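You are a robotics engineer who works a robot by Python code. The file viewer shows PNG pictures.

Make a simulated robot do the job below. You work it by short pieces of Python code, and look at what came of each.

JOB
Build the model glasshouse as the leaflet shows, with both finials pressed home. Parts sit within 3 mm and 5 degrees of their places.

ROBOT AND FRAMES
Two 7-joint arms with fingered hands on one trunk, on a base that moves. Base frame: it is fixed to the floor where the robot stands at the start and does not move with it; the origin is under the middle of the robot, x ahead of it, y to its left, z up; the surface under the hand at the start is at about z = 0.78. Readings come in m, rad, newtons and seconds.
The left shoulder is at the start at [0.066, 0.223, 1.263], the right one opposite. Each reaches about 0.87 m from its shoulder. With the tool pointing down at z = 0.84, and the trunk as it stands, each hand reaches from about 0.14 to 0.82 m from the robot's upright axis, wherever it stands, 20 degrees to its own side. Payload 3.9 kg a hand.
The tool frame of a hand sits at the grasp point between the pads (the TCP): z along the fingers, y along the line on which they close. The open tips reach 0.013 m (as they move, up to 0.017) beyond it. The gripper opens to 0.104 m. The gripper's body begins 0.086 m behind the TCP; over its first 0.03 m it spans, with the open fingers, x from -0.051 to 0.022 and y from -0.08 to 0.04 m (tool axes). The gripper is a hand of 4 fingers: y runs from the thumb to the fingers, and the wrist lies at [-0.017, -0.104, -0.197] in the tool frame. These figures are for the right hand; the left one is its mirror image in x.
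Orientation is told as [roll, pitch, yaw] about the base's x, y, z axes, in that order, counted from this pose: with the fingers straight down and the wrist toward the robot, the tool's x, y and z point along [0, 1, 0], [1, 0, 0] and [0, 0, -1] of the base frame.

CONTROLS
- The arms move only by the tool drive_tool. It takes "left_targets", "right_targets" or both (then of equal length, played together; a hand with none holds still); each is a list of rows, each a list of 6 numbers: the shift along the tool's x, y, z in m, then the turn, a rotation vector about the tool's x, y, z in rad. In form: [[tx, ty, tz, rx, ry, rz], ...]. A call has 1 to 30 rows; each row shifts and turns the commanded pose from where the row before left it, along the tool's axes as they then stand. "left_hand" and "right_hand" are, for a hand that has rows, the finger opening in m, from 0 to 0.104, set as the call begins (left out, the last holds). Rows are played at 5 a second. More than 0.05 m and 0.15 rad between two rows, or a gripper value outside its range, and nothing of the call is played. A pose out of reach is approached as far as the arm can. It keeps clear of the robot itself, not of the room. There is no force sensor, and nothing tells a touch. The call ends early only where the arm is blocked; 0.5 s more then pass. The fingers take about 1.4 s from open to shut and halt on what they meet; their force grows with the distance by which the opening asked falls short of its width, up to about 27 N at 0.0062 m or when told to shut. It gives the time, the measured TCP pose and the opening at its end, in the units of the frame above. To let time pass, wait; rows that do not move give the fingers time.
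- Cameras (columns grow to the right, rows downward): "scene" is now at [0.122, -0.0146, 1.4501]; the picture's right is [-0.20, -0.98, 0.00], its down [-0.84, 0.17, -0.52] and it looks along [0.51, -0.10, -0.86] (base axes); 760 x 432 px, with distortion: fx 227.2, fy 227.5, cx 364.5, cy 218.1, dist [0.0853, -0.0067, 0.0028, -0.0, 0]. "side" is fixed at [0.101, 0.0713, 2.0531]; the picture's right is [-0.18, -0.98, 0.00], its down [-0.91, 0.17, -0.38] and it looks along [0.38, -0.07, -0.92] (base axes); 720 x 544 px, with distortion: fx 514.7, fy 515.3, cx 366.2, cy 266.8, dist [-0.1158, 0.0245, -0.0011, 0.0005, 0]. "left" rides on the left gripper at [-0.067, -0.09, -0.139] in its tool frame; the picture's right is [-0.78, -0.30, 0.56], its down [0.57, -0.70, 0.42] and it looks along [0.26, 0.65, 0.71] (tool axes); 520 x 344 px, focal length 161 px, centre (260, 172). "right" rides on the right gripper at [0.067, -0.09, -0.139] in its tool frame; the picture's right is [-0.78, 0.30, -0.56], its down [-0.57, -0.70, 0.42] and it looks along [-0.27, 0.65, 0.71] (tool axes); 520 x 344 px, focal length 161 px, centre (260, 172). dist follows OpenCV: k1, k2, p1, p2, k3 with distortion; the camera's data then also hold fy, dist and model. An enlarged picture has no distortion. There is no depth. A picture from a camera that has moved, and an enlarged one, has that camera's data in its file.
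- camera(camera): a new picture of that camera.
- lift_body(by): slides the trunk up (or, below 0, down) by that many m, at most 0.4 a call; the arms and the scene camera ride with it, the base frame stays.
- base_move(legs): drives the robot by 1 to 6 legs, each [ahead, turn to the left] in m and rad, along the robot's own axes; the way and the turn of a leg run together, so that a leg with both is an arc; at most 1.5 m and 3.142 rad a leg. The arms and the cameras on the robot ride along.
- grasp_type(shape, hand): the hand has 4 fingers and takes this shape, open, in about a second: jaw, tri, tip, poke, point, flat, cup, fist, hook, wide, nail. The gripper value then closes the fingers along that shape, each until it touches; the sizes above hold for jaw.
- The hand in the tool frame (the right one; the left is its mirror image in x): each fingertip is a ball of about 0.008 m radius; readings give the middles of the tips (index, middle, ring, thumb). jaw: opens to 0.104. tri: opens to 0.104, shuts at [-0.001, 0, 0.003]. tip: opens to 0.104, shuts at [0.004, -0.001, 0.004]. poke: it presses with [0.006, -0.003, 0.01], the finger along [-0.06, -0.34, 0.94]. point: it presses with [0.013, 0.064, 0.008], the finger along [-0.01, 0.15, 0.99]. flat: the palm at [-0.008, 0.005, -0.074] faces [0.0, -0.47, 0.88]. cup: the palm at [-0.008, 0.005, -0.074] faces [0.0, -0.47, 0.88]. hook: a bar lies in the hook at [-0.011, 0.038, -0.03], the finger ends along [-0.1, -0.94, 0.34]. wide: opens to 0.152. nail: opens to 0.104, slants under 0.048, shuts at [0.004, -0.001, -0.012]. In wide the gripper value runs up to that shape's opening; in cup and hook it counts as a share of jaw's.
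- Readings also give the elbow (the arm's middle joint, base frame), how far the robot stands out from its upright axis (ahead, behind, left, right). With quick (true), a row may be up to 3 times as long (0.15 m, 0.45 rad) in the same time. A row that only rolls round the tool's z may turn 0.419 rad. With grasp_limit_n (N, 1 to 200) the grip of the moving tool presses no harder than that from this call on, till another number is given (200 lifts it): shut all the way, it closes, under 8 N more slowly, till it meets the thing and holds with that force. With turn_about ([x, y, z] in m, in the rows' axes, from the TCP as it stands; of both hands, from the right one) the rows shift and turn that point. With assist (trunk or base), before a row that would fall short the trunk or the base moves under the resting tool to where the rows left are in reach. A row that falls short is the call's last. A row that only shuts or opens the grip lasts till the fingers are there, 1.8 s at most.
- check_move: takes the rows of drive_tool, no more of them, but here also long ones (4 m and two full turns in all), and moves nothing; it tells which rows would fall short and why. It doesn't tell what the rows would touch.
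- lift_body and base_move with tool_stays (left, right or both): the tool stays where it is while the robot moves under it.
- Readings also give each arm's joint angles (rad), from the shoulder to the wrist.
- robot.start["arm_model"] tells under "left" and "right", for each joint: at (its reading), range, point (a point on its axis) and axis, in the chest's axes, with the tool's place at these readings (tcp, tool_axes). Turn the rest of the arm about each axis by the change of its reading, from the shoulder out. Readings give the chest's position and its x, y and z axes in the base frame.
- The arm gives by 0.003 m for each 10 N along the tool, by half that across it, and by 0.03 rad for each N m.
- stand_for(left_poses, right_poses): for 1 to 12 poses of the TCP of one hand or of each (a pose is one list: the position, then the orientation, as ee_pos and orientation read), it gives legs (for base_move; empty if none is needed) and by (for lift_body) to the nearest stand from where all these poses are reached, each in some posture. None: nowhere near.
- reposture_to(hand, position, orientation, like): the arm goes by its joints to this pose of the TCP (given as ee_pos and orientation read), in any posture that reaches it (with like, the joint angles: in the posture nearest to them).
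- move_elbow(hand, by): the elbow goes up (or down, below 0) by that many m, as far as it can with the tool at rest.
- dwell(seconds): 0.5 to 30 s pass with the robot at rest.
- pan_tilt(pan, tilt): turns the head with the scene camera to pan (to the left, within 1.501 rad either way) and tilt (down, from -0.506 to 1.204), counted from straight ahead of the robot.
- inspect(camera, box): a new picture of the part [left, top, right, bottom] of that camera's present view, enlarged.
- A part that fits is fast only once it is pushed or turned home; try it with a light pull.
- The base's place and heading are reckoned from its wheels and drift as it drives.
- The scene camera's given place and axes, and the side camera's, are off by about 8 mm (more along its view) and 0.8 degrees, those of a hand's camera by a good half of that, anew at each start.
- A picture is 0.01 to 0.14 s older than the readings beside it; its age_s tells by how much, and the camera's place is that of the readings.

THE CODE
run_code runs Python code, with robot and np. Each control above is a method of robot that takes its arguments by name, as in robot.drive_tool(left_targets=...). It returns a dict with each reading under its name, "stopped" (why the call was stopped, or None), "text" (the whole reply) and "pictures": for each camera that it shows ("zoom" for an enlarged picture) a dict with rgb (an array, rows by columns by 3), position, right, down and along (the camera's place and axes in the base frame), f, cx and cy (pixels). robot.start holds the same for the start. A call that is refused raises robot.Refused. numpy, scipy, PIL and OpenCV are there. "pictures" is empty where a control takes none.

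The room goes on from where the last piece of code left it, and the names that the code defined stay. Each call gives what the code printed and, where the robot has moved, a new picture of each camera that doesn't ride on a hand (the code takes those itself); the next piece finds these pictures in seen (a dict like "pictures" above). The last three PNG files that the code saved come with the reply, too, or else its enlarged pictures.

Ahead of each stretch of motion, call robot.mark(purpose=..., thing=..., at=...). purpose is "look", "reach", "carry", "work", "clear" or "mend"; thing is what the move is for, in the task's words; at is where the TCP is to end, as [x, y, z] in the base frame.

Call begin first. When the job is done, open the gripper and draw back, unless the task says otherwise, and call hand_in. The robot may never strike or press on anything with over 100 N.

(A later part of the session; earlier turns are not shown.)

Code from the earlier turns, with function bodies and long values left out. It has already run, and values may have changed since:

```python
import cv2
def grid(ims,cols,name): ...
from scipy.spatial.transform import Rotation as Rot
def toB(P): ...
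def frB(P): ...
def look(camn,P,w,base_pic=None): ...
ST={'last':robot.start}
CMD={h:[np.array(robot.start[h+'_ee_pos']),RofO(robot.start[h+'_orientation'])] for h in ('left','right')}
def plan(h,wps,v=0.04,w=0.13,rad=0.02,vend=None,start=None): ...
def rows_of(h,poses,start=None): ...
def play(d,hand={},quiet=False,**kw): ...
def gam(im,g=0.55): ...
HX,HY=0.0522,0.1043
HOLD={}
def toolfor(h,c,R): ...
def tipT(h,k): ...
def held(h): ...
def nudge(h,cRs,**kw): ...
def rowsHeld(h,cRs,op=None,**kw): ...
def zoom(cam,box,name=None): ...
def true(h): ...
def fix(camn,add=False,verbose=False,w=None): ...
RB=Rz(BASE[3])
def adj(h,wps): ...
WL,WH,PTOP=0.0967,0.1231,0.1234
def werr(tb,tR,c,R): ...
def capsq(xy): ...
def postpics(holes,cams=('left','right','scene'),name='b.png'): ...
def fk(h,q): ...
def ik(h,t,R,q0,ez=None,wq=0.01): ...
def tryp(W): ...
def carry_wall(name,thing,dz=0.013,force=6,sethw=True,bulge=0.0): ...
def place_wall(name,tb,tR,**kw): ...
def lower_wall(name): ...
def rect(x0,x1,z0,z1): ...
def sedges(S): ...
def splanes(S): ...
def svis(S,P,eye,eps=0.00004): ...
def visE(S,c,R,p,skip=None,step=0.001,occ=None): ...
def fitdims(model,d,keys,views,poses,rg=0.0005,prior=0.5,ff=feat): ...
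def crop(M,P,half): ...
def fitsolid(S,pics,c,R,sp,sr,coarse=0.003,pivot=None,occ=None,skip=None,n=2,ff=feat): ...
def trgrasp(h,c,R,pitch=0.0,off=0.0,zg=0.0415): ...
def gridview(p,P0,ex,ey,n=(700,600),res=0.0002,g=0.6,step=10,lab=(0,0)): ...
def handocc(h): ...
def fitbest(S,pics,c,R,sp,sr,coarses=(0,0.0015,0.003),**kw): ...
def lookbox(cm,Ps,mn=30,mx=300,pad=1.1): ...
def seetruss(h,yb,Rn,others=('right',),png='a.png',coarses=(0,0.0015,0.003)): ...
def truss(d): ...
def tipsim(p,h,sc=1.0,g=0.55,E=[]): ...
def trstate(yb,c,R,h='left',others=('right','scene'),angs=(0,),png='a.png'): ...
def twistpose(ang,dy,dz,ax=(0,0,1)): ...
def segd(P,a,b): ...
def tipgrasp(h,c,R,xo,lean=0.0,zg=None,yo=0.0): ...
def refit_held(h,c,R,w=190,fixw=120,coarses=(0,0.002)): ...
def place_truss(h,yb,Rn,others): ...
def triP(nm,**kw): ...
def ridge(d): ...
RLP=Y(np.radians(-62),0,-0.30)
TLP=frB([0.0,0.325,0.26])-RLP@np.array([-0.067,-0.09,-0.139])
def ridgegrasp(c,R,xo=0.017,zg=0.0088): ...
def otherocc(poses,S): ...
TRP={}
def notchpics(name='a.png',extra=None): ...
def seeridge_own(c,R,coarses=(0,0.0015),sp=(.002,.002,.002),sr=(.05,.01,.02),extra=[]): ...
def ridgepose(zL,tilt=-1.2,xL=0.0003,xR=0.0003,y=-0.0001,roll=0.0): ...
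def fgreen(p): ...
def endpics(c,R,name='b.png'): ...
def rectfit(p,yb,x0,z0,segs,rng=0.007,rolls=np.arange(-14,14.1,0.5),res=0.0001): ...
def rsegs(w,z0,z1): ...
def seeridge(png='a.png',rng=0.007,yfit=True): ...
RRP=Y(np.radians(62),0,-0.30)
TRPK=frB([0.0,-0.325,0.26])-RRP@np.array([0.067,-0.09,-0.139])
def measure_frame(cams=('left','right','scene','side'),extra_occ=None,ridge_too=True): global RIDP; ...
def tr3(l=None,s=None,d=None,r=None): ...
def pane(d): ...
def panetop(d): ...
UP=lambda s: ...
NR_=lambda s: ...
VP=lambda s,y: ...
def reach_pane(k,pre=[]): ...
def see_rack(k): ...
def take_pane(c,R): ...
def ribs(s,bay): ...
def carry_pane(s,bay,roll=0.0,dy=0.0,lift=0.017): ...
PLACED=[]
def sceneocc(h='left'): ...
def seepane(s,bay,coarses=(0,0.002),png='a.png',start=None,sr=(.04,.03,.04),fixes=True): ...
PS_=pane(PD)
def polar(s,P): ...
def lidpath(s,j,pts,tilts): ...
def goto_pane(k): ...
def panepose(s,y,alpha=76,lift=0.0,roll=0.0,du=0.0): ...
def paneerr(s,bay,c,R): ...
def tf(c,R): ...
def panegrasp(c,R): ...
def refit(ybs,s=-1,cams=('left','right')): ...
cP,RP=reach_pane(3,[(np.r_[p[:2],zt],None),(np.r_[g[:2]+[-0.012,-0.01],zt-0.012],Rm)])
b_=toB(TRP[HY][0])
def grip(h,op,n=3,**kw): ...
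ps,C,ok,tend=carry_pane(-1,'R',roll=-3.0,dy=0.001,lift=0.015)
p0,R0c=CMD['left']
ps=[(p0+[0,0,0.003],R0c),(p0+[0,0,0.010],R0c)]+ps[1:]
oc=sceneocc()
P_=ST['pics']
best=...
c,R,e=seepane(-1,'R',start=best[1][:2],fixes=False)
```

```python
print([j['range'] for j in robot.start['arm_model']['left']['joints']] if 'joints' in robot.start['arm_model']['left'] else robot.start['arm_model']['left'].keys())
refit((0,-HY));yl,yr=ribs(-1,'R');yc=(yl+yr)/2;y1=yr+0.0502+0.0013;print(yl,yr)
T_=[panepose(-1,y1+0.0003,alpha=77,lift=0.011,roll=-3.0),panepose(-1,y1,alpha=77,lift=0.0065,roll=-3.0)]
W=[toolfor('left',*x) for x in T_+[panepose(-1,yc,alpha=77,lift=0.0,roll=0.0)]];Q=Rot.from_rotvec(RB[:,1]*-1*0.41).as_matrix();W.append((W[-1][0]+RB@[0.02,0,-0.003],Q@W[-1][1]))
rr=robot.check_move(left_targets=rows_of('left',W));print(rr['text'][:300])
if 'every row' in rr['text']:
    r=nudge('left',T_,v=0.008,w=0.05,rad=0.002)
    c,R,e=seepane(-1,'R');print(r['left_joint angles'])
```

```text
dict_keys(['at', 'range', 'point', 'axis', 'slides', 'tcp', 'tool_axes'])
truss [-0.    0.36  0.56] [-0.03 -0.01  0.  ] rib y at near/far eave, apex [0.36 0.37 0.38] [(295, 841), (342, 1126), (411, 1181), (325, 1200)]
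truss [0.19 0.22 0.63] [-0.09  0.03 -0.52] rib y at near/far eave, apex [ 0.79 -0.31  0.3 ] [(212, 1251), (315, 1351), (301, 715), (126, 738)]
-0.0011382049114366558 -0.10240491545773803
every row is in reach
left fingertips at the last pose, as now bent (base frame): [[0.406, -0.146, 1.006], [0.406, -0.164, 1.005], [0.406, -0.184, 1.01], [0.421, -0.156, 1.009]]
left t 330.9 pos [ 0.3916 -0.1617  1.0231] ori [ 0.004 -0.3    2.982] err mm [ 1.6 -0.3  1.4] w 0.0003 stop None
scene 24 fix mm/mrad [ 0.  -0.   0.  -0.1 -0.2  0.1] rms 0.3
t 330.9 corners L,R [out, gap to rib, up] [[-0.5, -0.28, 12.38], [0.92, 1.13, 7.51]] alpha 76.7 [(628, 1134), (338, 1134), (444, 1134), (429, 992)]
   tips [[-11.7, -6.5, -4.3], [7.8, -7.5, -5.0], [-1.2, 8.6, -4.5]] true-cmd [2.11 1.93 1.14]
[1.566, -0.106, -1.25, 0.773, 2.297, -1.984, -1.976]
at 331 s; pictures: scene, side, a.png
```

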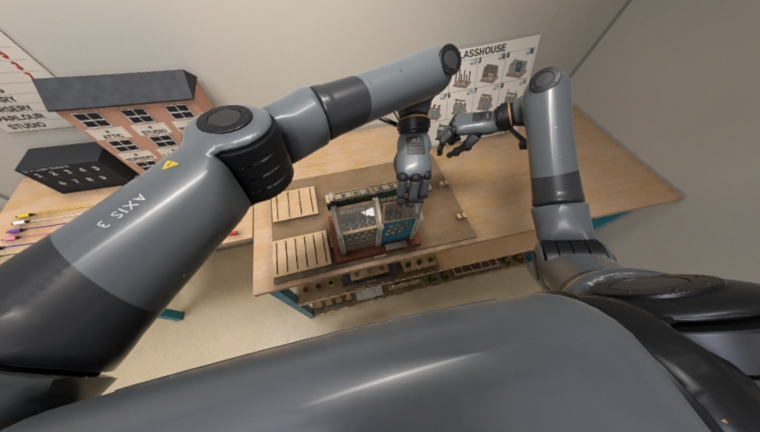

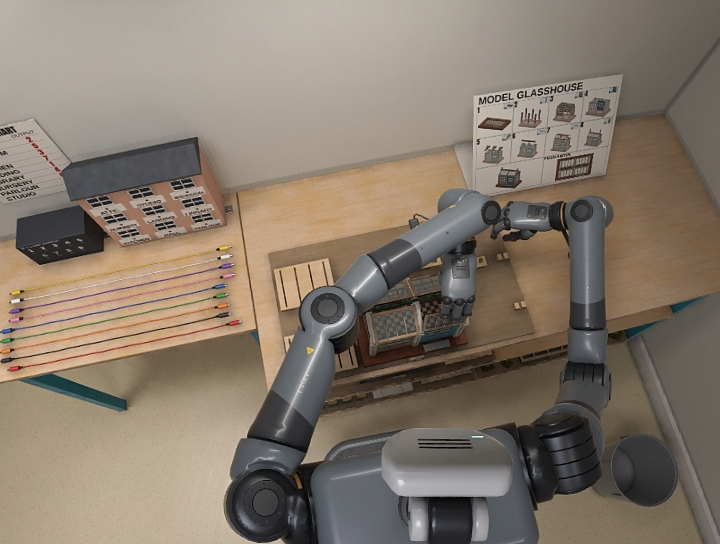

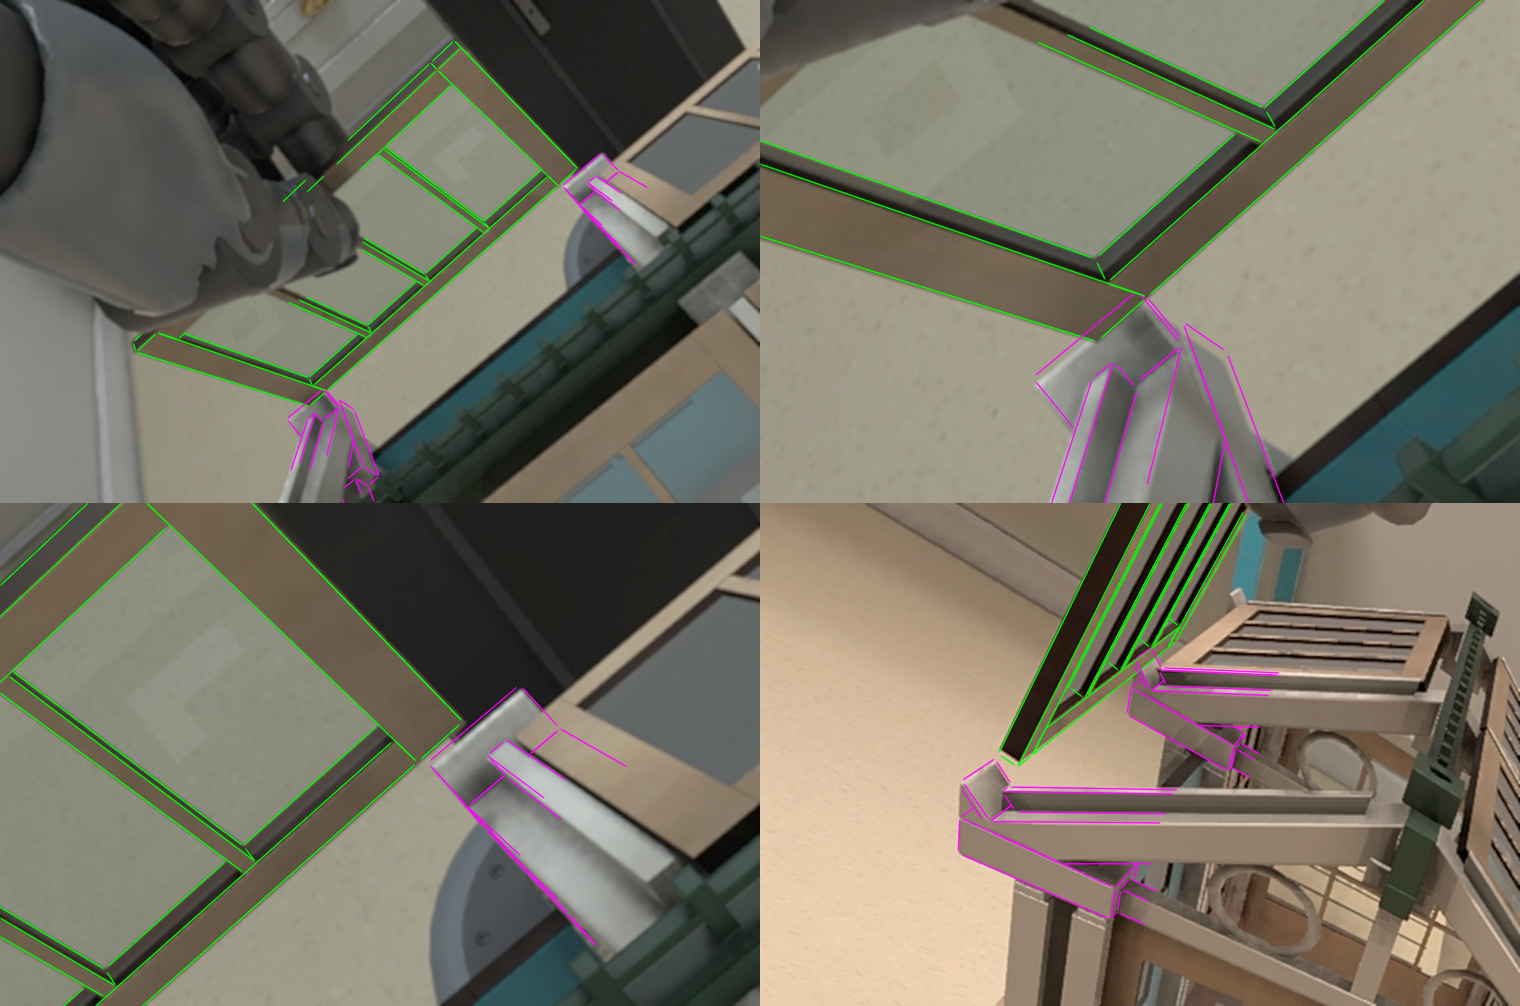

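```python
refit((0,-HY));yl,yr=ribs(-1,'R');print(yl,yr,np.round(paneerr(-1,'R',c,R)[0]*1e3,2))
r=rowsHeld('left',[panepose(-1,yr+0.0502+0.0012,alpha=77,lift=0.0045,roll=-3.0,du=0.0003),panepose(-1,yr+0.0502+0.0009,alpha=77,lift=0.0018,roll=-3.0,du=0.0003),panepose(-1,yl-0.0502-0.0009,alpha=77,lift=0.0009,roll=-3.0,du=0.0003)])
c,R,e=seepane(-1,'R');refit((0,-HY));print(np.array(ribs(-1,'R'))*1e3,np.round(paneerr(-1,'R',c,R)[0]*1e3,2))
```

```text
truss [-0.06  0.26  0.67] [-0.11 -0.    0.06] rib y at near/far eave, apex [0.23 0.35 0.36] [(157, 1071), (337, 1086), (338, 1168), (346, 1190)]
truss [0.19 0.19 0.73] [-0.28  0.02 -0.41] rib y at near/far eave, apex [ 0.68 -0.17  0.44] [(240, 1226), (332, 1355), (208, 581), (129, 616)]
-0.0012730652918169513 -0.10251080675773742 [[-0.5  -0.41 12.38]
 [ 0.92  1.24  7.51]]
left t 331.8 pos [ 0.3908 -0.1602  1.017 ] ori [-0.006 -0.294  2.983] err mm [-0.   2.6  1.5] w 0.0003 stop None
t 331.8 corners L,R [out, gap to rib, up] [[-1.98, 0.19, 6.63], [-0.64, 0.66, 1.25]] alpha 77.2 [(688, 1140), (362, 1140), (528, 1140), (529, 983)]
   tips [[-11.6, -6.9, -4.9], [8.0, -7.9, -5.7], [-1.0, 8.2, -5.1]] true-cmd [1.73 2.33 1.01]
truss [-0.12  0.26  0.53] [-0.17  0.   -0.03] rib y at near/far eave, apex [0.33 0.27 0.41] [(145, 1056), (285, 1029), (411, 1164), (358, 1183)]
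truss [0.2  0.02 0.71] [-0.08  0.02 -0.58] rib y at near/far eave, apex [ 0.64 -0.57  0.08] [(211, 1199), (341, 1355), (159, 579), (131, 616)]
[  -1.1731 -102.5574] [[-1.98  0.29  6.63]
 [-0.64  0.71  1.25]]
at 332 s; pictures: scene, side, a.png
```

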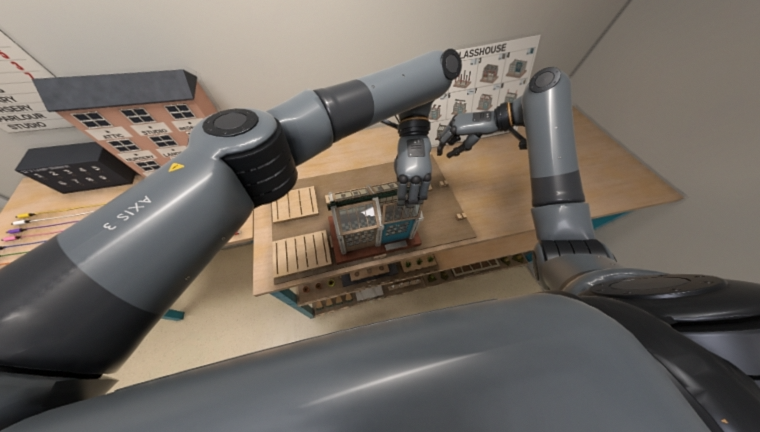

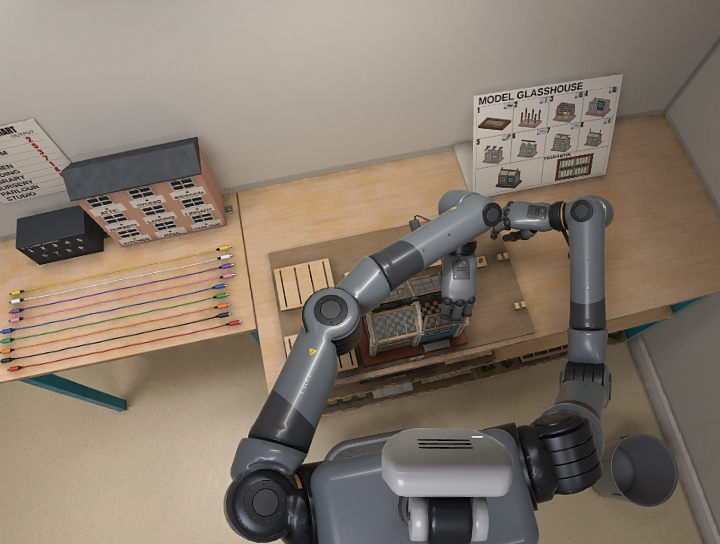

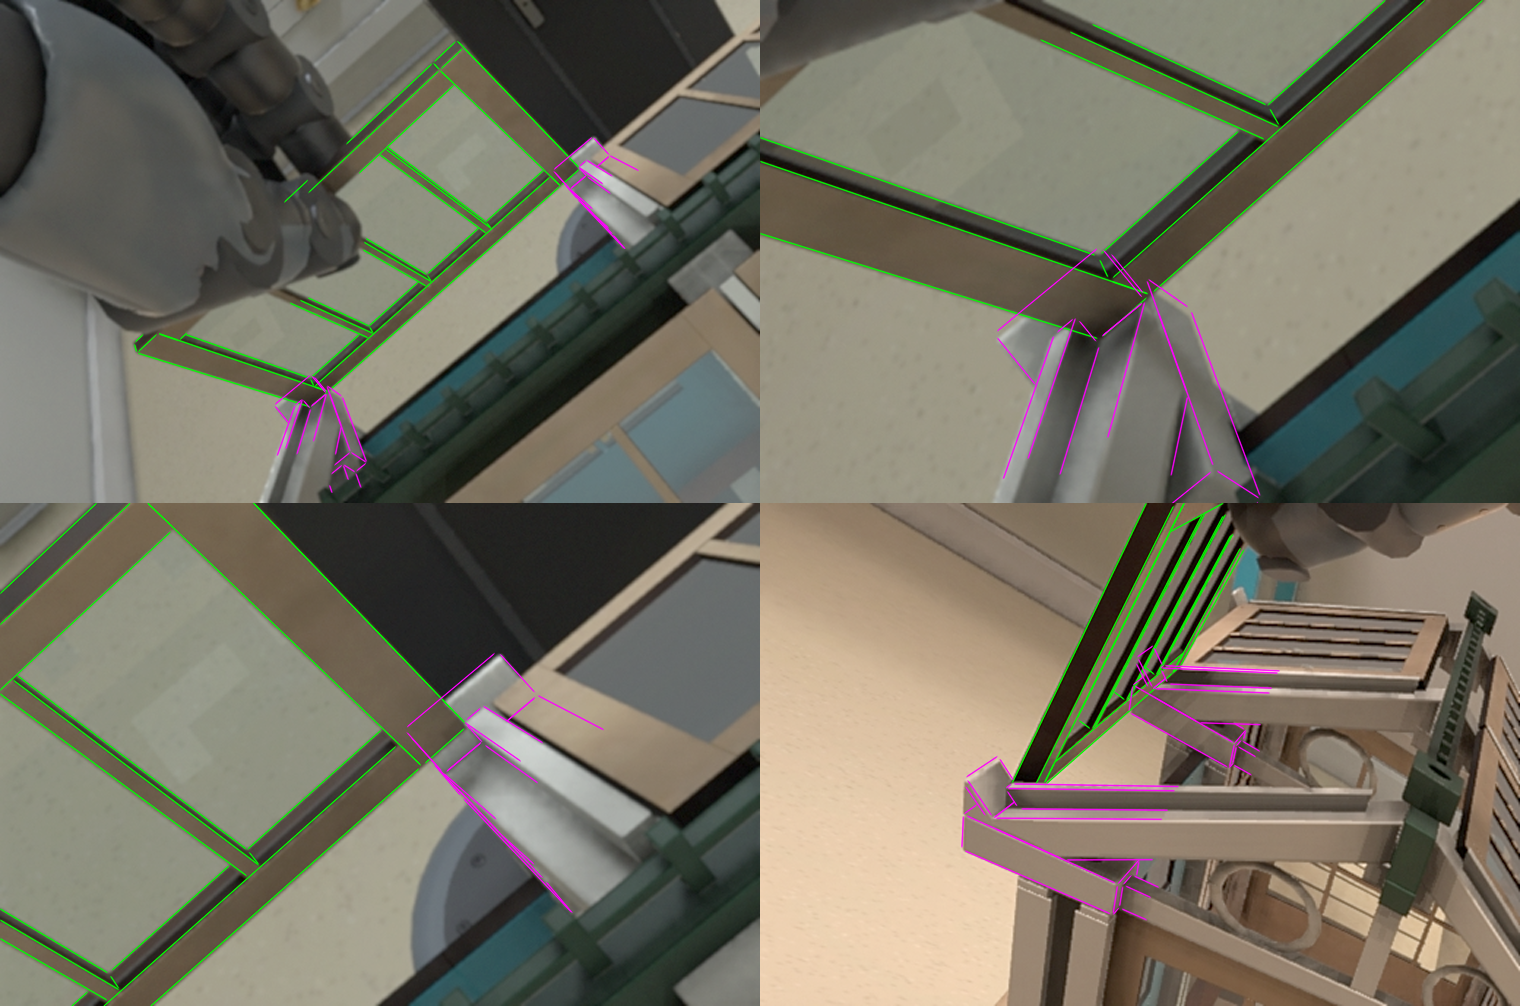

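```python
yl,yr=ribs(-1,'R');y3=yr+0.05027-0.0002
r=rowsHeld('left',[panepose(-1,y3,alpha=77,lift=0.001,roll=-2.9,du=0.0002),panepose(-1,y3,alpha=77,lift=0.0009,roll=-1.8,du=0.0002),panepose(-1,y3,alpha=77,lift=0.0008,roll=-0.8,du=0.0002),panepose(-1,y3+0.0002,alpha=77,lift=0.0007,roll=0.0,du=0.0002)])
c,R,e=seepane(-1,'R');refit((0,-HY));print(np.array(ribs(-1,'R'))*1e3,np.round(paneerr(-1,'R',c,R)[0]*1e3,2))
print([np.round(polar(-1,tipT('left',j)),1) for j in range(4)])
```

```text
left t 333.1 pos [ 0.3904 -0.1578  1.0137] ori [ 0.057 -0.288  2.985] err mm [0.6 1.9 1.5] w 0.0003 stop None
t 333.1 corners L,R [out, gap to rib, up] [[0.41, 0.86, 0.29], [-0.18, -0.02, 0.69]] alpha 76.7 [(785, 1138), (371, 1138), (578, 1138), (521, 920)]
   tips [[-11.8, -6.6, -4.6], [7.8, -7.6, -5.3], [-1.2, 8.5, -4.7]] true-cmd [2.12 2.84 0.85]
truss [-0.04  0.33  0.58] [-0.04  0.02 -0.01] rib y at near/far eave, apex [0.35 0.34 0.37] [(289, 825), (302, 1028), (373, 1149), (348, 1175)]
truss [0.18 0.21 0.57] [-0.08  0.12 -0.18] rib y at near/far eave, apex [0.42 0.04 0.28] [(254, 1220), (292, 1348), (262, 695), (116, 775)]
[  -1.1509 -102.7761] [[ 0.41  0.89  0.29]
 [-0.18  0.2   0.69]]
[array([ 64.8,  83.3, -40.2]), array([ 64.3,  84.2, -59.8]), array([ 69.3,  83.4, -77.5]), array([ 64.7,  69.9, -50.7])]
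at 333 s; pictures: scene, side, a.png
```

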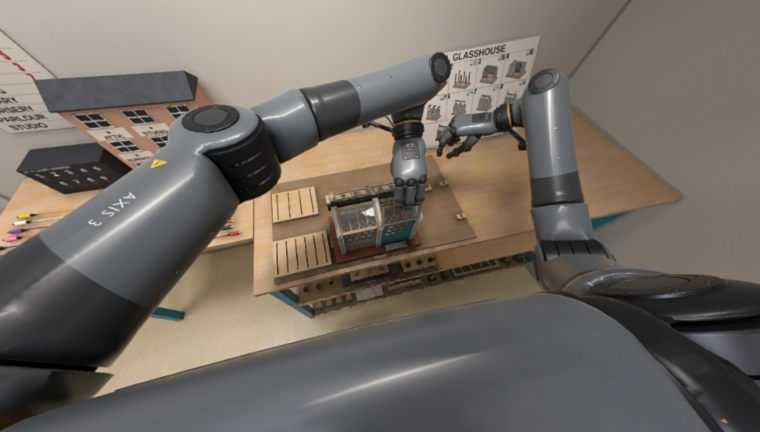

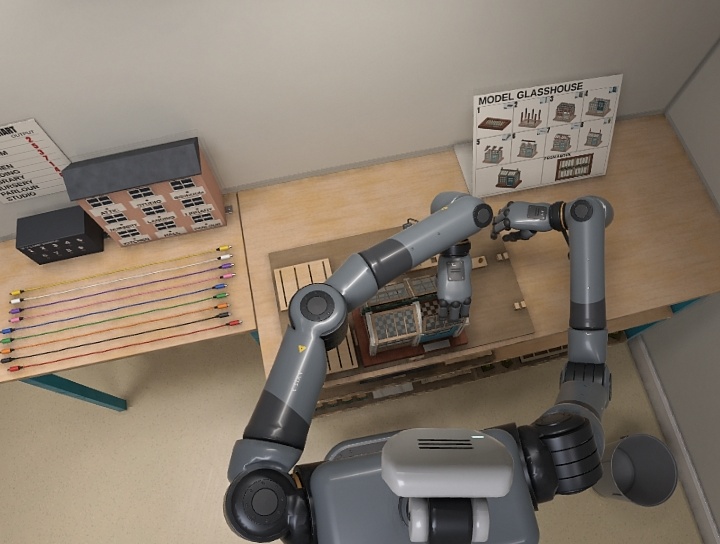

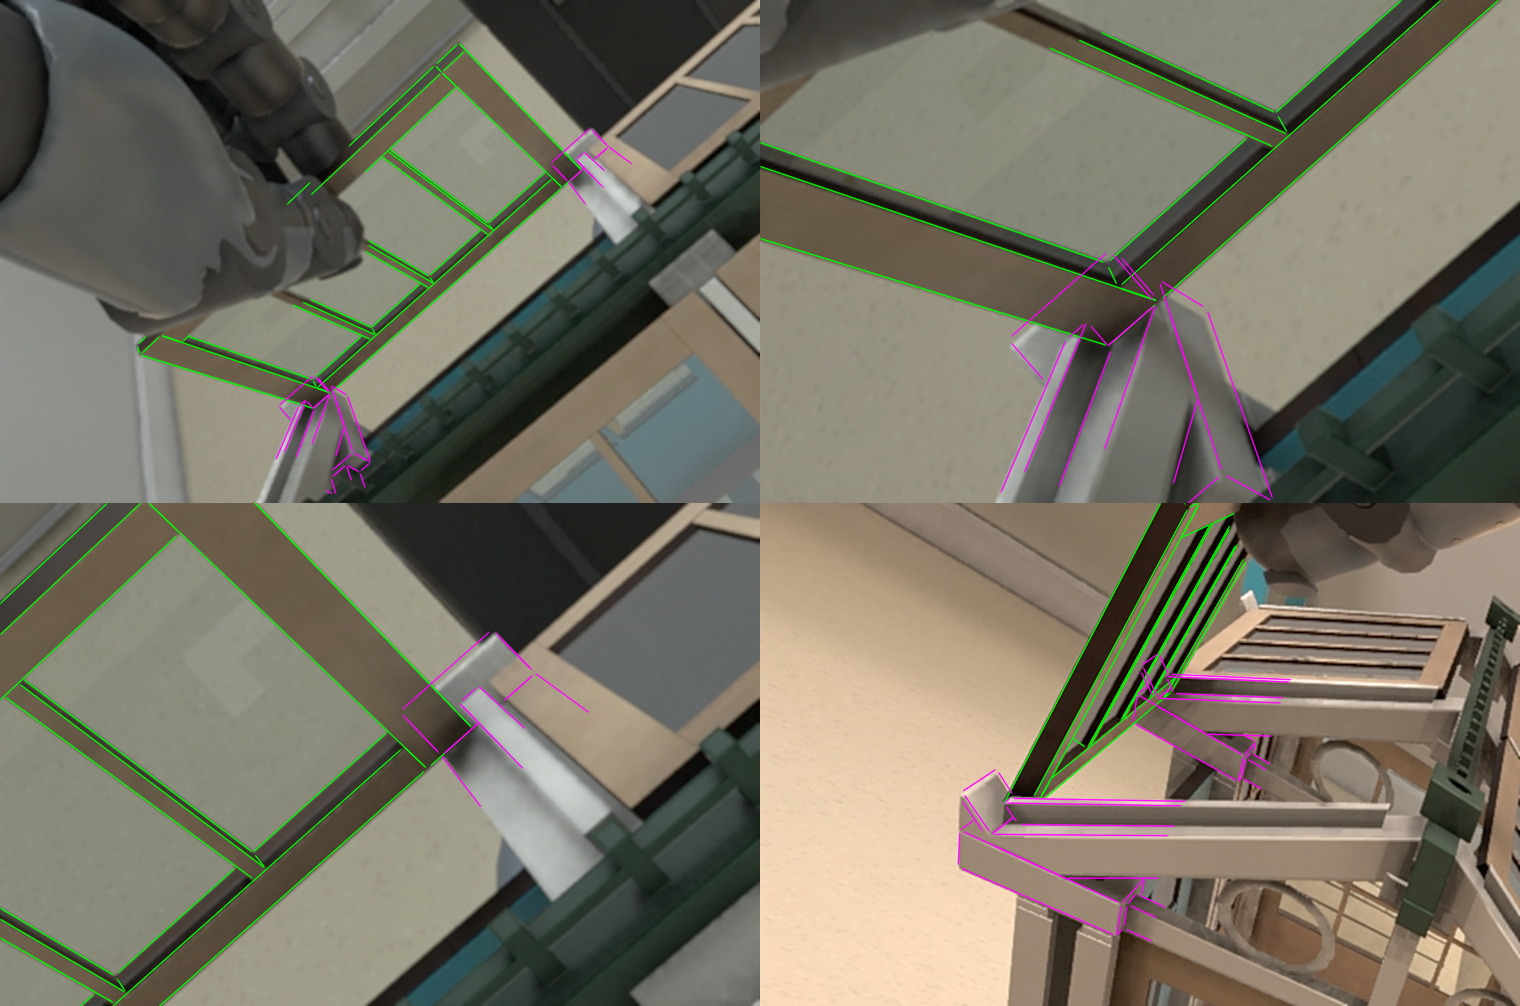

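```python
p0,R0c=CMD['left'];d=held('left')[1][:,2];yl,yr=ribs(-1,'R');yc=(yl+yr)/2
r=play({'left':[(p0-d*k_,R0c) for k_ in(0.0002,0.0004,0.0005)]},{'left':0.015})
c,R,e=seepane(-1,'R',coarses=(0,0.003,0.006),start=panepose(-1,yc,alpha=71.5))
print([np.round(polar(-1,tipT('left',j)),1) for j in range(4)])
```

```text
left t 335.2 pos [ 0.39   -0.1576  1.013 ] ori [ 0.052 -0.291  2.986] err mm [0.3 2.1 1.2] w 0.0126 stop None
t 335.2 corners L,R [out, gap to rib, up] [[0.33, 0.34, -0.95], [-0.02, 0.74, -0.88]] alpha 72.5 [(777, 1124), (326, 1124), (590, 1124), (605, 1054)]
   tips [[-12.7, -19.1, -4.4], [5.7, -22.0, -4.2], [0.1, 11.3, -3.3]] true-cmd [2.01 2.56 0.64]
[array([ 66.1,  89.9, -39. ]), array([ 67.2,  92.2, -57.4]), array([ 71.9,  93.5, -76.5]), array([ 65.1,  63. , -51.7])]
at 335 s; pictures: scene, side, a.png
```

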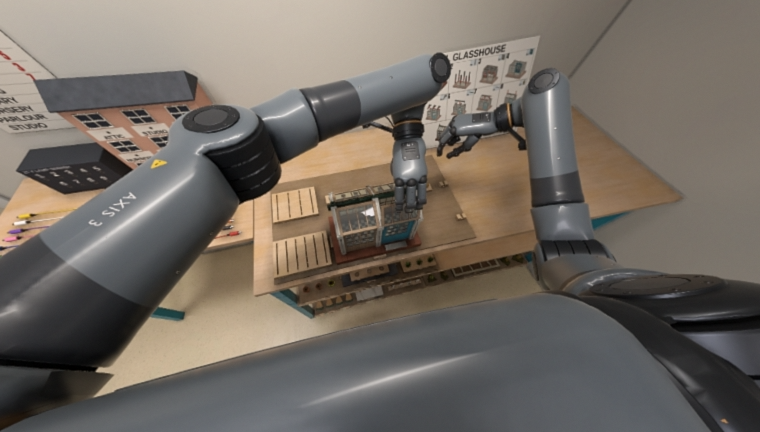

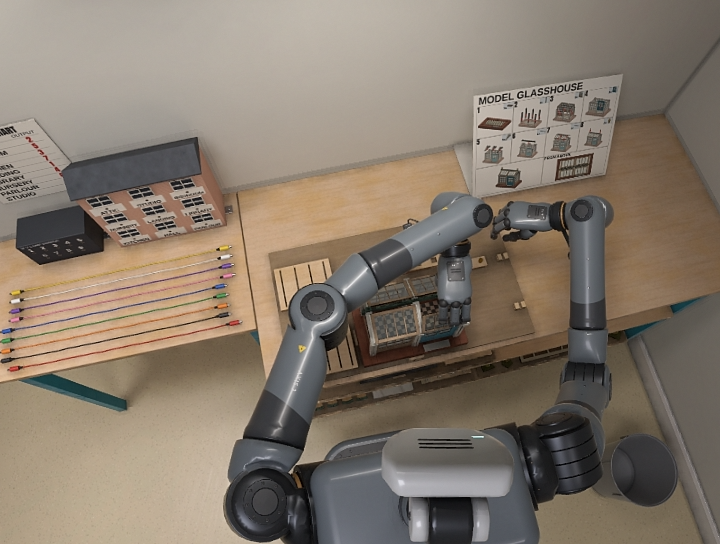

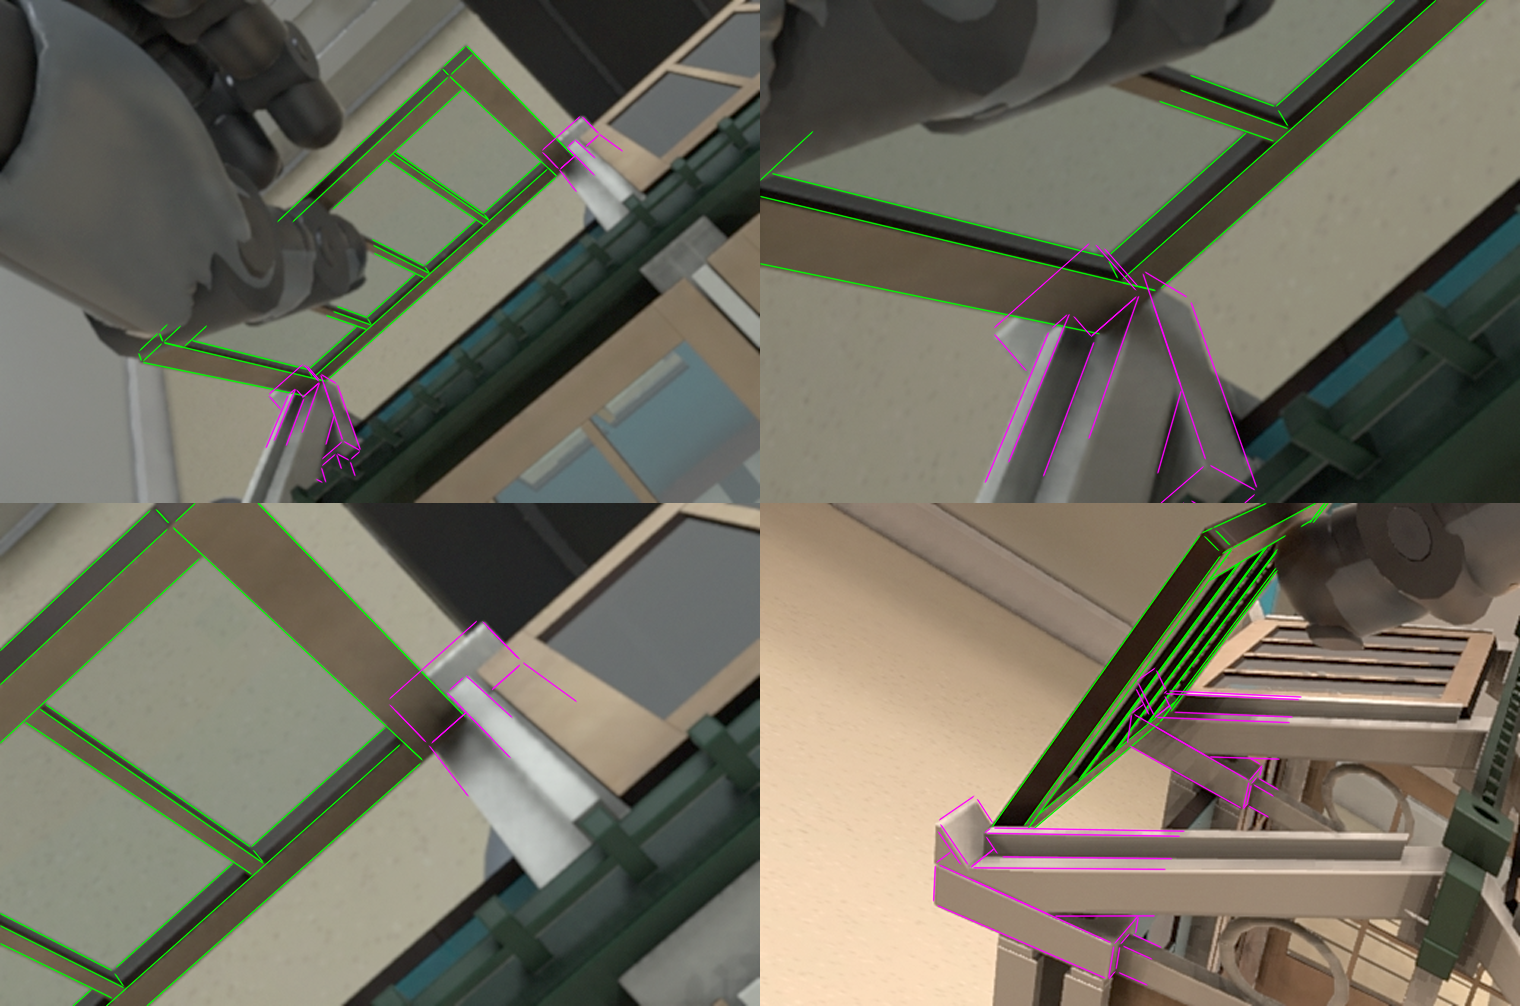

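```python
pts=[(64.8,61.2),(64.5,58.3),(64.4,55),(65,51),(66.5,48),(69,46.7),(71,46),(73,46.9),(75,48),(77.5,49.6),(81,52)]
tl=[-.24,-.17,-.09,-.02,.05,.08,.08,.08,.08,.08,.08]
ps,cur=lidpath(-1,3,pts,tl);print(cur)
rr=robot.check_move(left_targets=rows_of('left',ps));print(rr['text'][:260])
if 'every row' in rr['text']:
    r=play({'left':ps})
    c,R,e=seepane(-1,'R',coarses=(0,.002,.004),start=panepose(-1,yc,35),sr=(.02,.02,.02))
    print([np.round(polar(-1,tipT('left',j)),1) for j in range(4)])
```

```text
-0.29875618178058466
every row is in reach
left fingertips at the last pose, as now bent (base frame): [[0.394, -0.147, 1.008], [0.391, -0.166, 1.007], [0.389, -0.186, 1.011], [0.424, -0.16, 1.011]]
left t 337.8 pos [ 0.4087 -0.1568  1.0125] ori [-0.021  0.08   2.992] err mm [0.6 2.2 0.9] w 0.0126 stop None
t 337.8 corners L,R [out, gap to rib, up] [[-0.24, 0.05, 0.53], [-0.14, 1.04, 0.39]] alpha 34.7 [(597, 1088), (211, 1088), (472, 1088), (683, 1248)]
   tips [[-12.3, -38.1, -18.0], [6.1, -39.7, -20.4], [0.4, -23.6, 8.9]] true-cmd [0.84 2.19 0.76]
[array([ 63.3,  73.1, -39.3]), array([ 62.5,  75.6, -57.7]), array([ 65.1,  79.3, -76.8]), array([ 80.4,  52.7, -52. ])]
at 338 s; pictures: scene, side, a.png
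```

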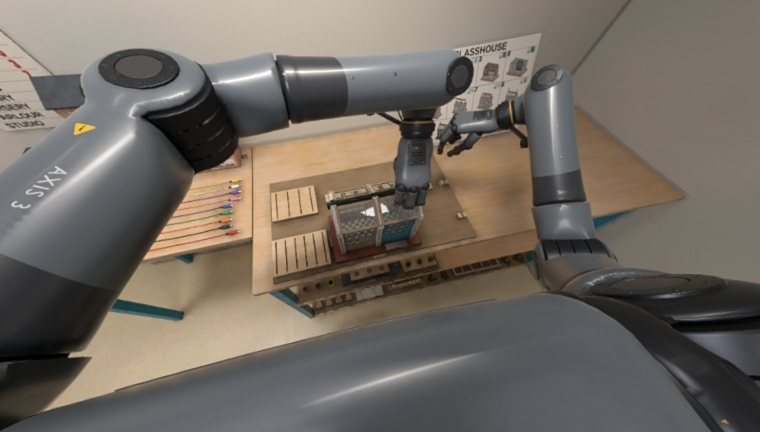

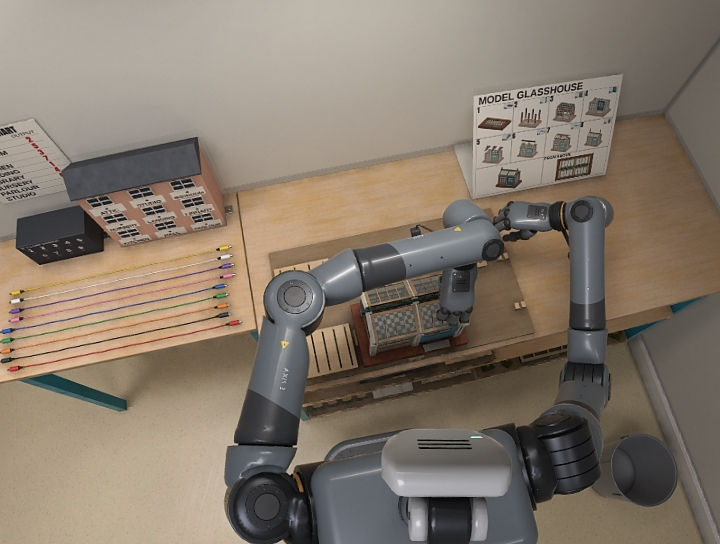

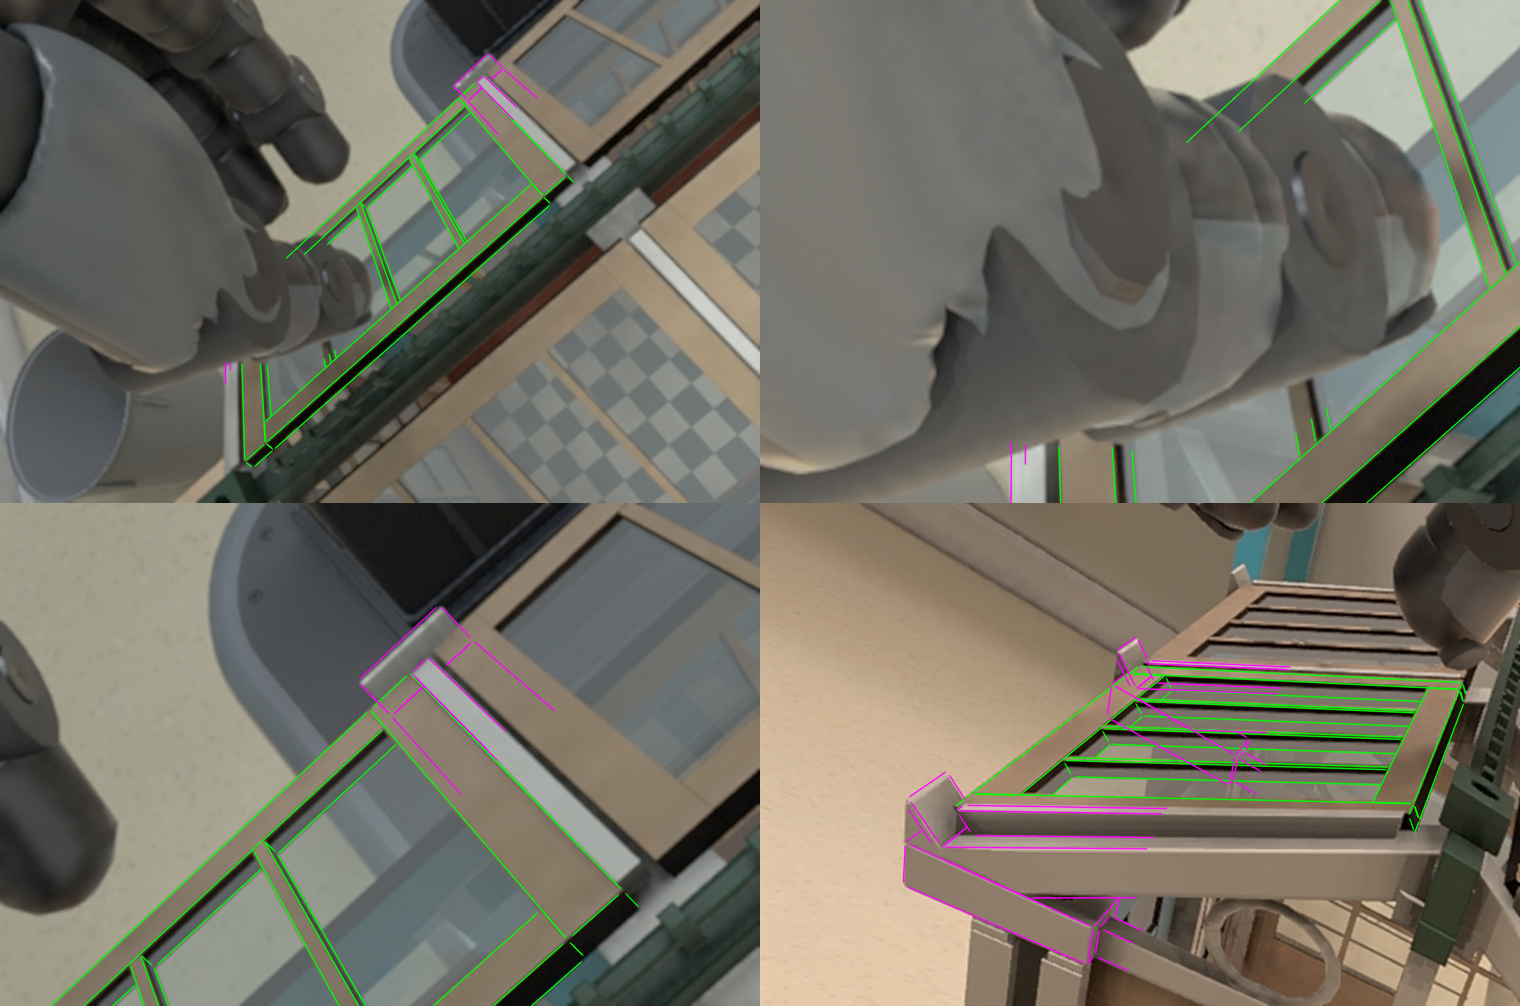

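```python
PLACED.append((c,R))
fix('right',w=110);fix('scene');fix('side')
F0=np.array([0.56,-0.275,0.815])
a=look('right',F0,90);b=look('scene',F0,45);c_=look('side',F0,60);d=look('left',F0,90)
grid([gam(x['rgb'],0.7) if x['cam'] not in('left','right') else cv2.resize(gam(x['rgb'],0.7),None,fx=1.4,fy=1.4,interpolation=cv2.INTER_CUBIC) for x in(a,b,c_,d)],2,'a.png')
e=zoom('side',[470,70,630,200])
from PIL import Image
Image.fromarray(cv2.resize(e['rgb'],None,fx=2,fy=2,interpolation=cv2.INTER_CUBIC)).save('b.png')
```

```text
at 338 s; pictures: a.png, b.png
```

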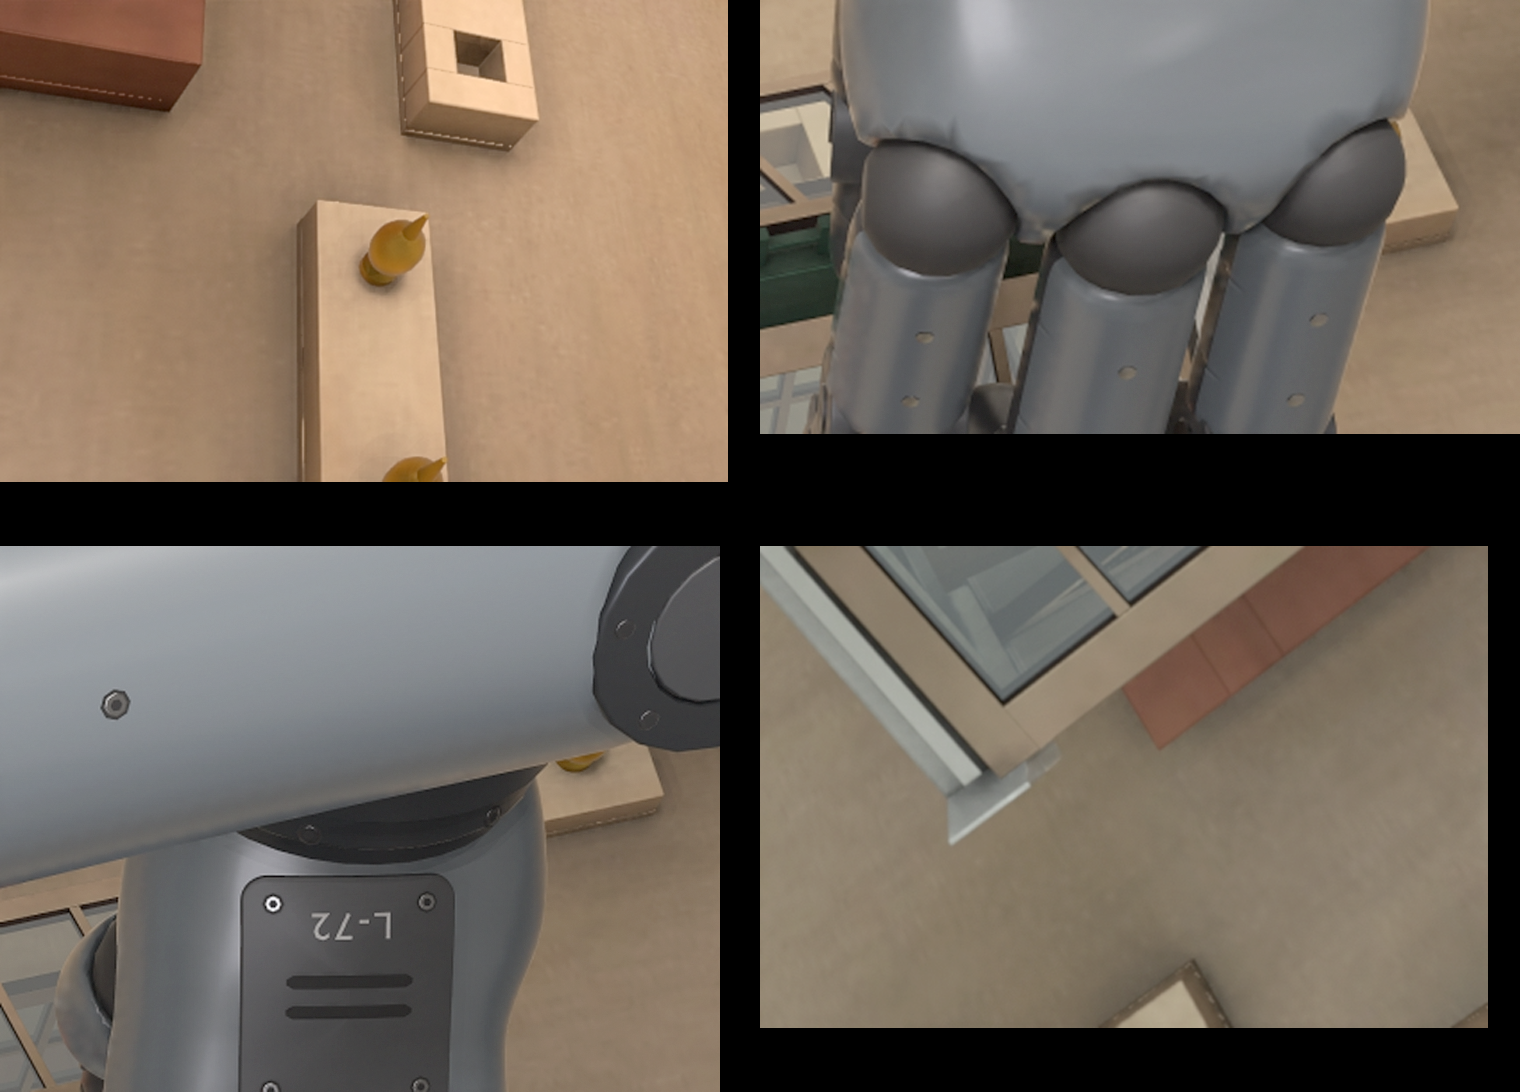

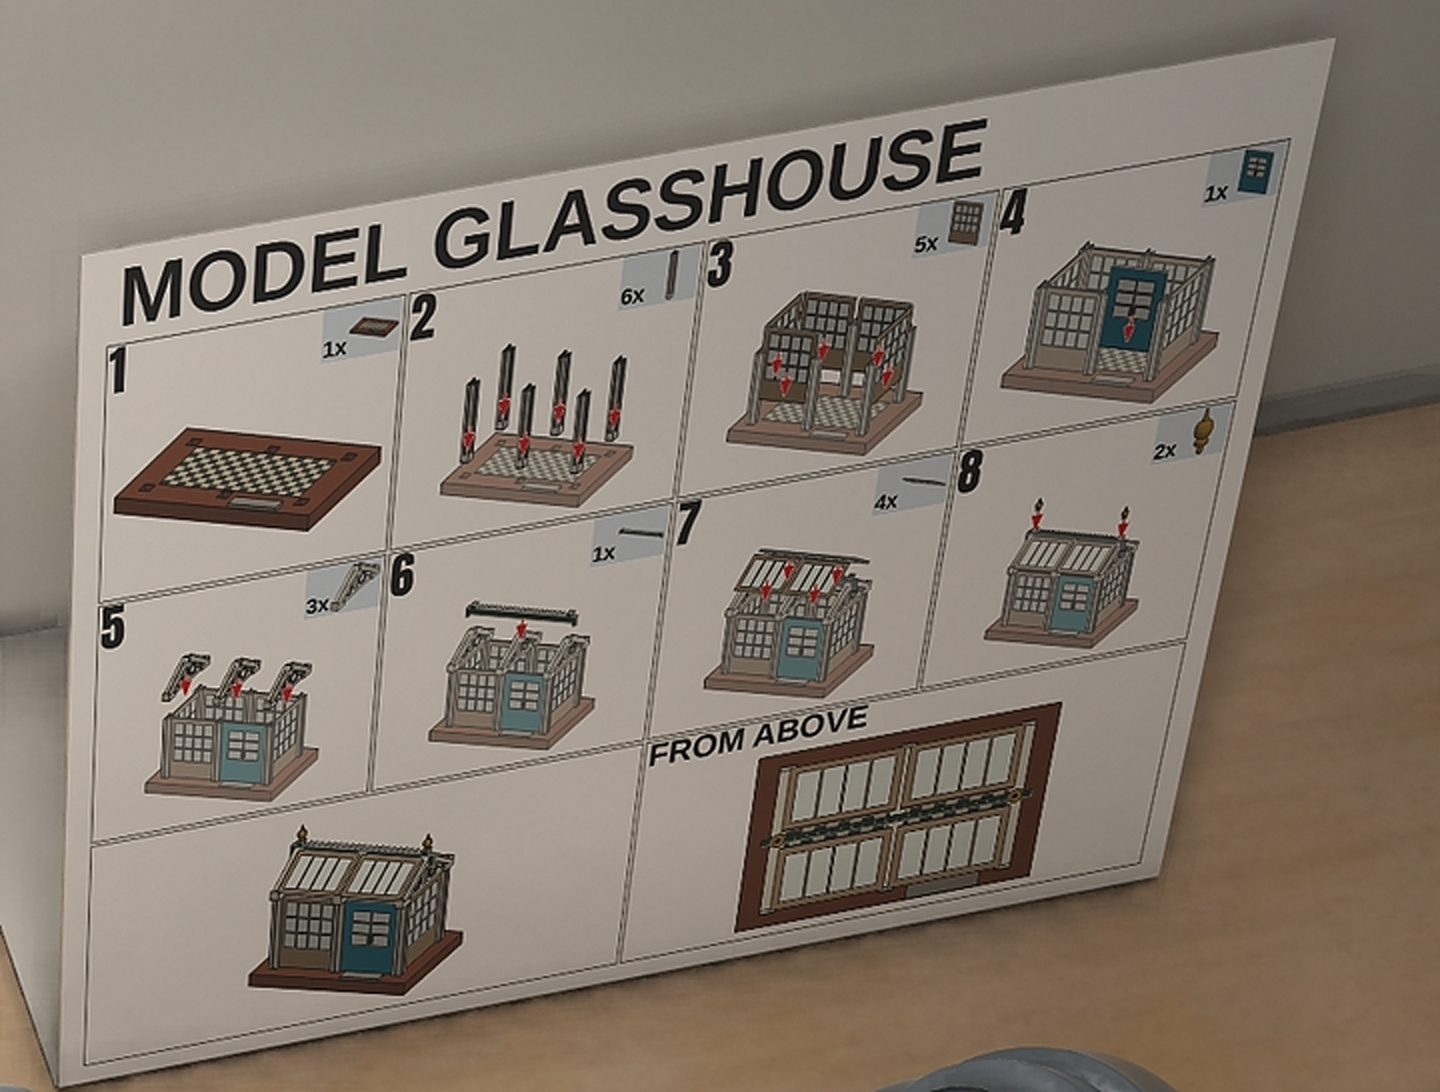

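```python
print(toB(TLP)*1e3,np.round(RB.T@RLP,3),toB(TRPK)*1e3,np.round(RB.T@RRP,3))
TLO=TLP+RB@np.array([0,-0.04,-0.008])
p=true('left')[0];Rc=true('left')[1];rv=Rot.from_matrix(Rc.T@RLP).as_rotvec();print(rv)
Rm=Rc@Rot.from_rotvec(rv*0.85).as_matrix();zt=frB([0,0,0.245])[2]
W=[(np.r_[p[:2],zt],None),(np.r_[TLO[:2]+[-0.015,-0.02],zt-0.015],Rm),(TLO,RLP)]
psL=plan('left',adj('left',W),v=0.04,w=0.13,rad=0.018);print(len(psL))
print(np.array([np.round(toB(p_)*1e3) for p_,Q in psL]))
print(robot.check_move(left_targets=rows_of('left',psL[:30]))['text'][:200])
```

```text
[118.8074 244.2694 153.805 ] [[ 0.883  0.449  0.139]
 [ 0.469 -0.844 -0.261]
 [-0.     0.296 -0.955]] [ 118.8074 -244.2694  153.805 ] [[-0.883  0.449  0.139]
 [ 0.469  0.844  0.261]
 [ 0.     0.296 -0.955]]
[-0.2265  0.2608 -2.2421]
21
[[-32. -52. 215.]
 [-30. -49. 240.]
 [-22. -35. 242.]
 [-13. -20. 241.]
 [ -5.  -4. 240.]
 [  4.  11. 239.]
 [ 13.  26. 238.]
 [ 21.  41. 238.]
 [ 30.  57. 237.]
 [ 39.  72. 236.]
 [ 48.  87. 235.]
 [ 56. 102. 234.]
 [ 65. 118. 233.]
 [ 74. 133. 232.]
 [ 82. 148. 231.]
 [ 91. 163. 230.]
 [100. 179. 228.]
 [106. 188. 207.]
 [112. 195. 175.]
 [116. 200. 155.]
 [118. 203. 144.]]
every row is in reach
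left fingertips at the last pose, as now bent (base frame): [[0.549, 0.084, 0.958], [0.566, 0.094, 0.958], [0.582, 0.106, 0.962], [0.54, 0.115, 0.95]]
at 338 s; pictures: scene, side
```

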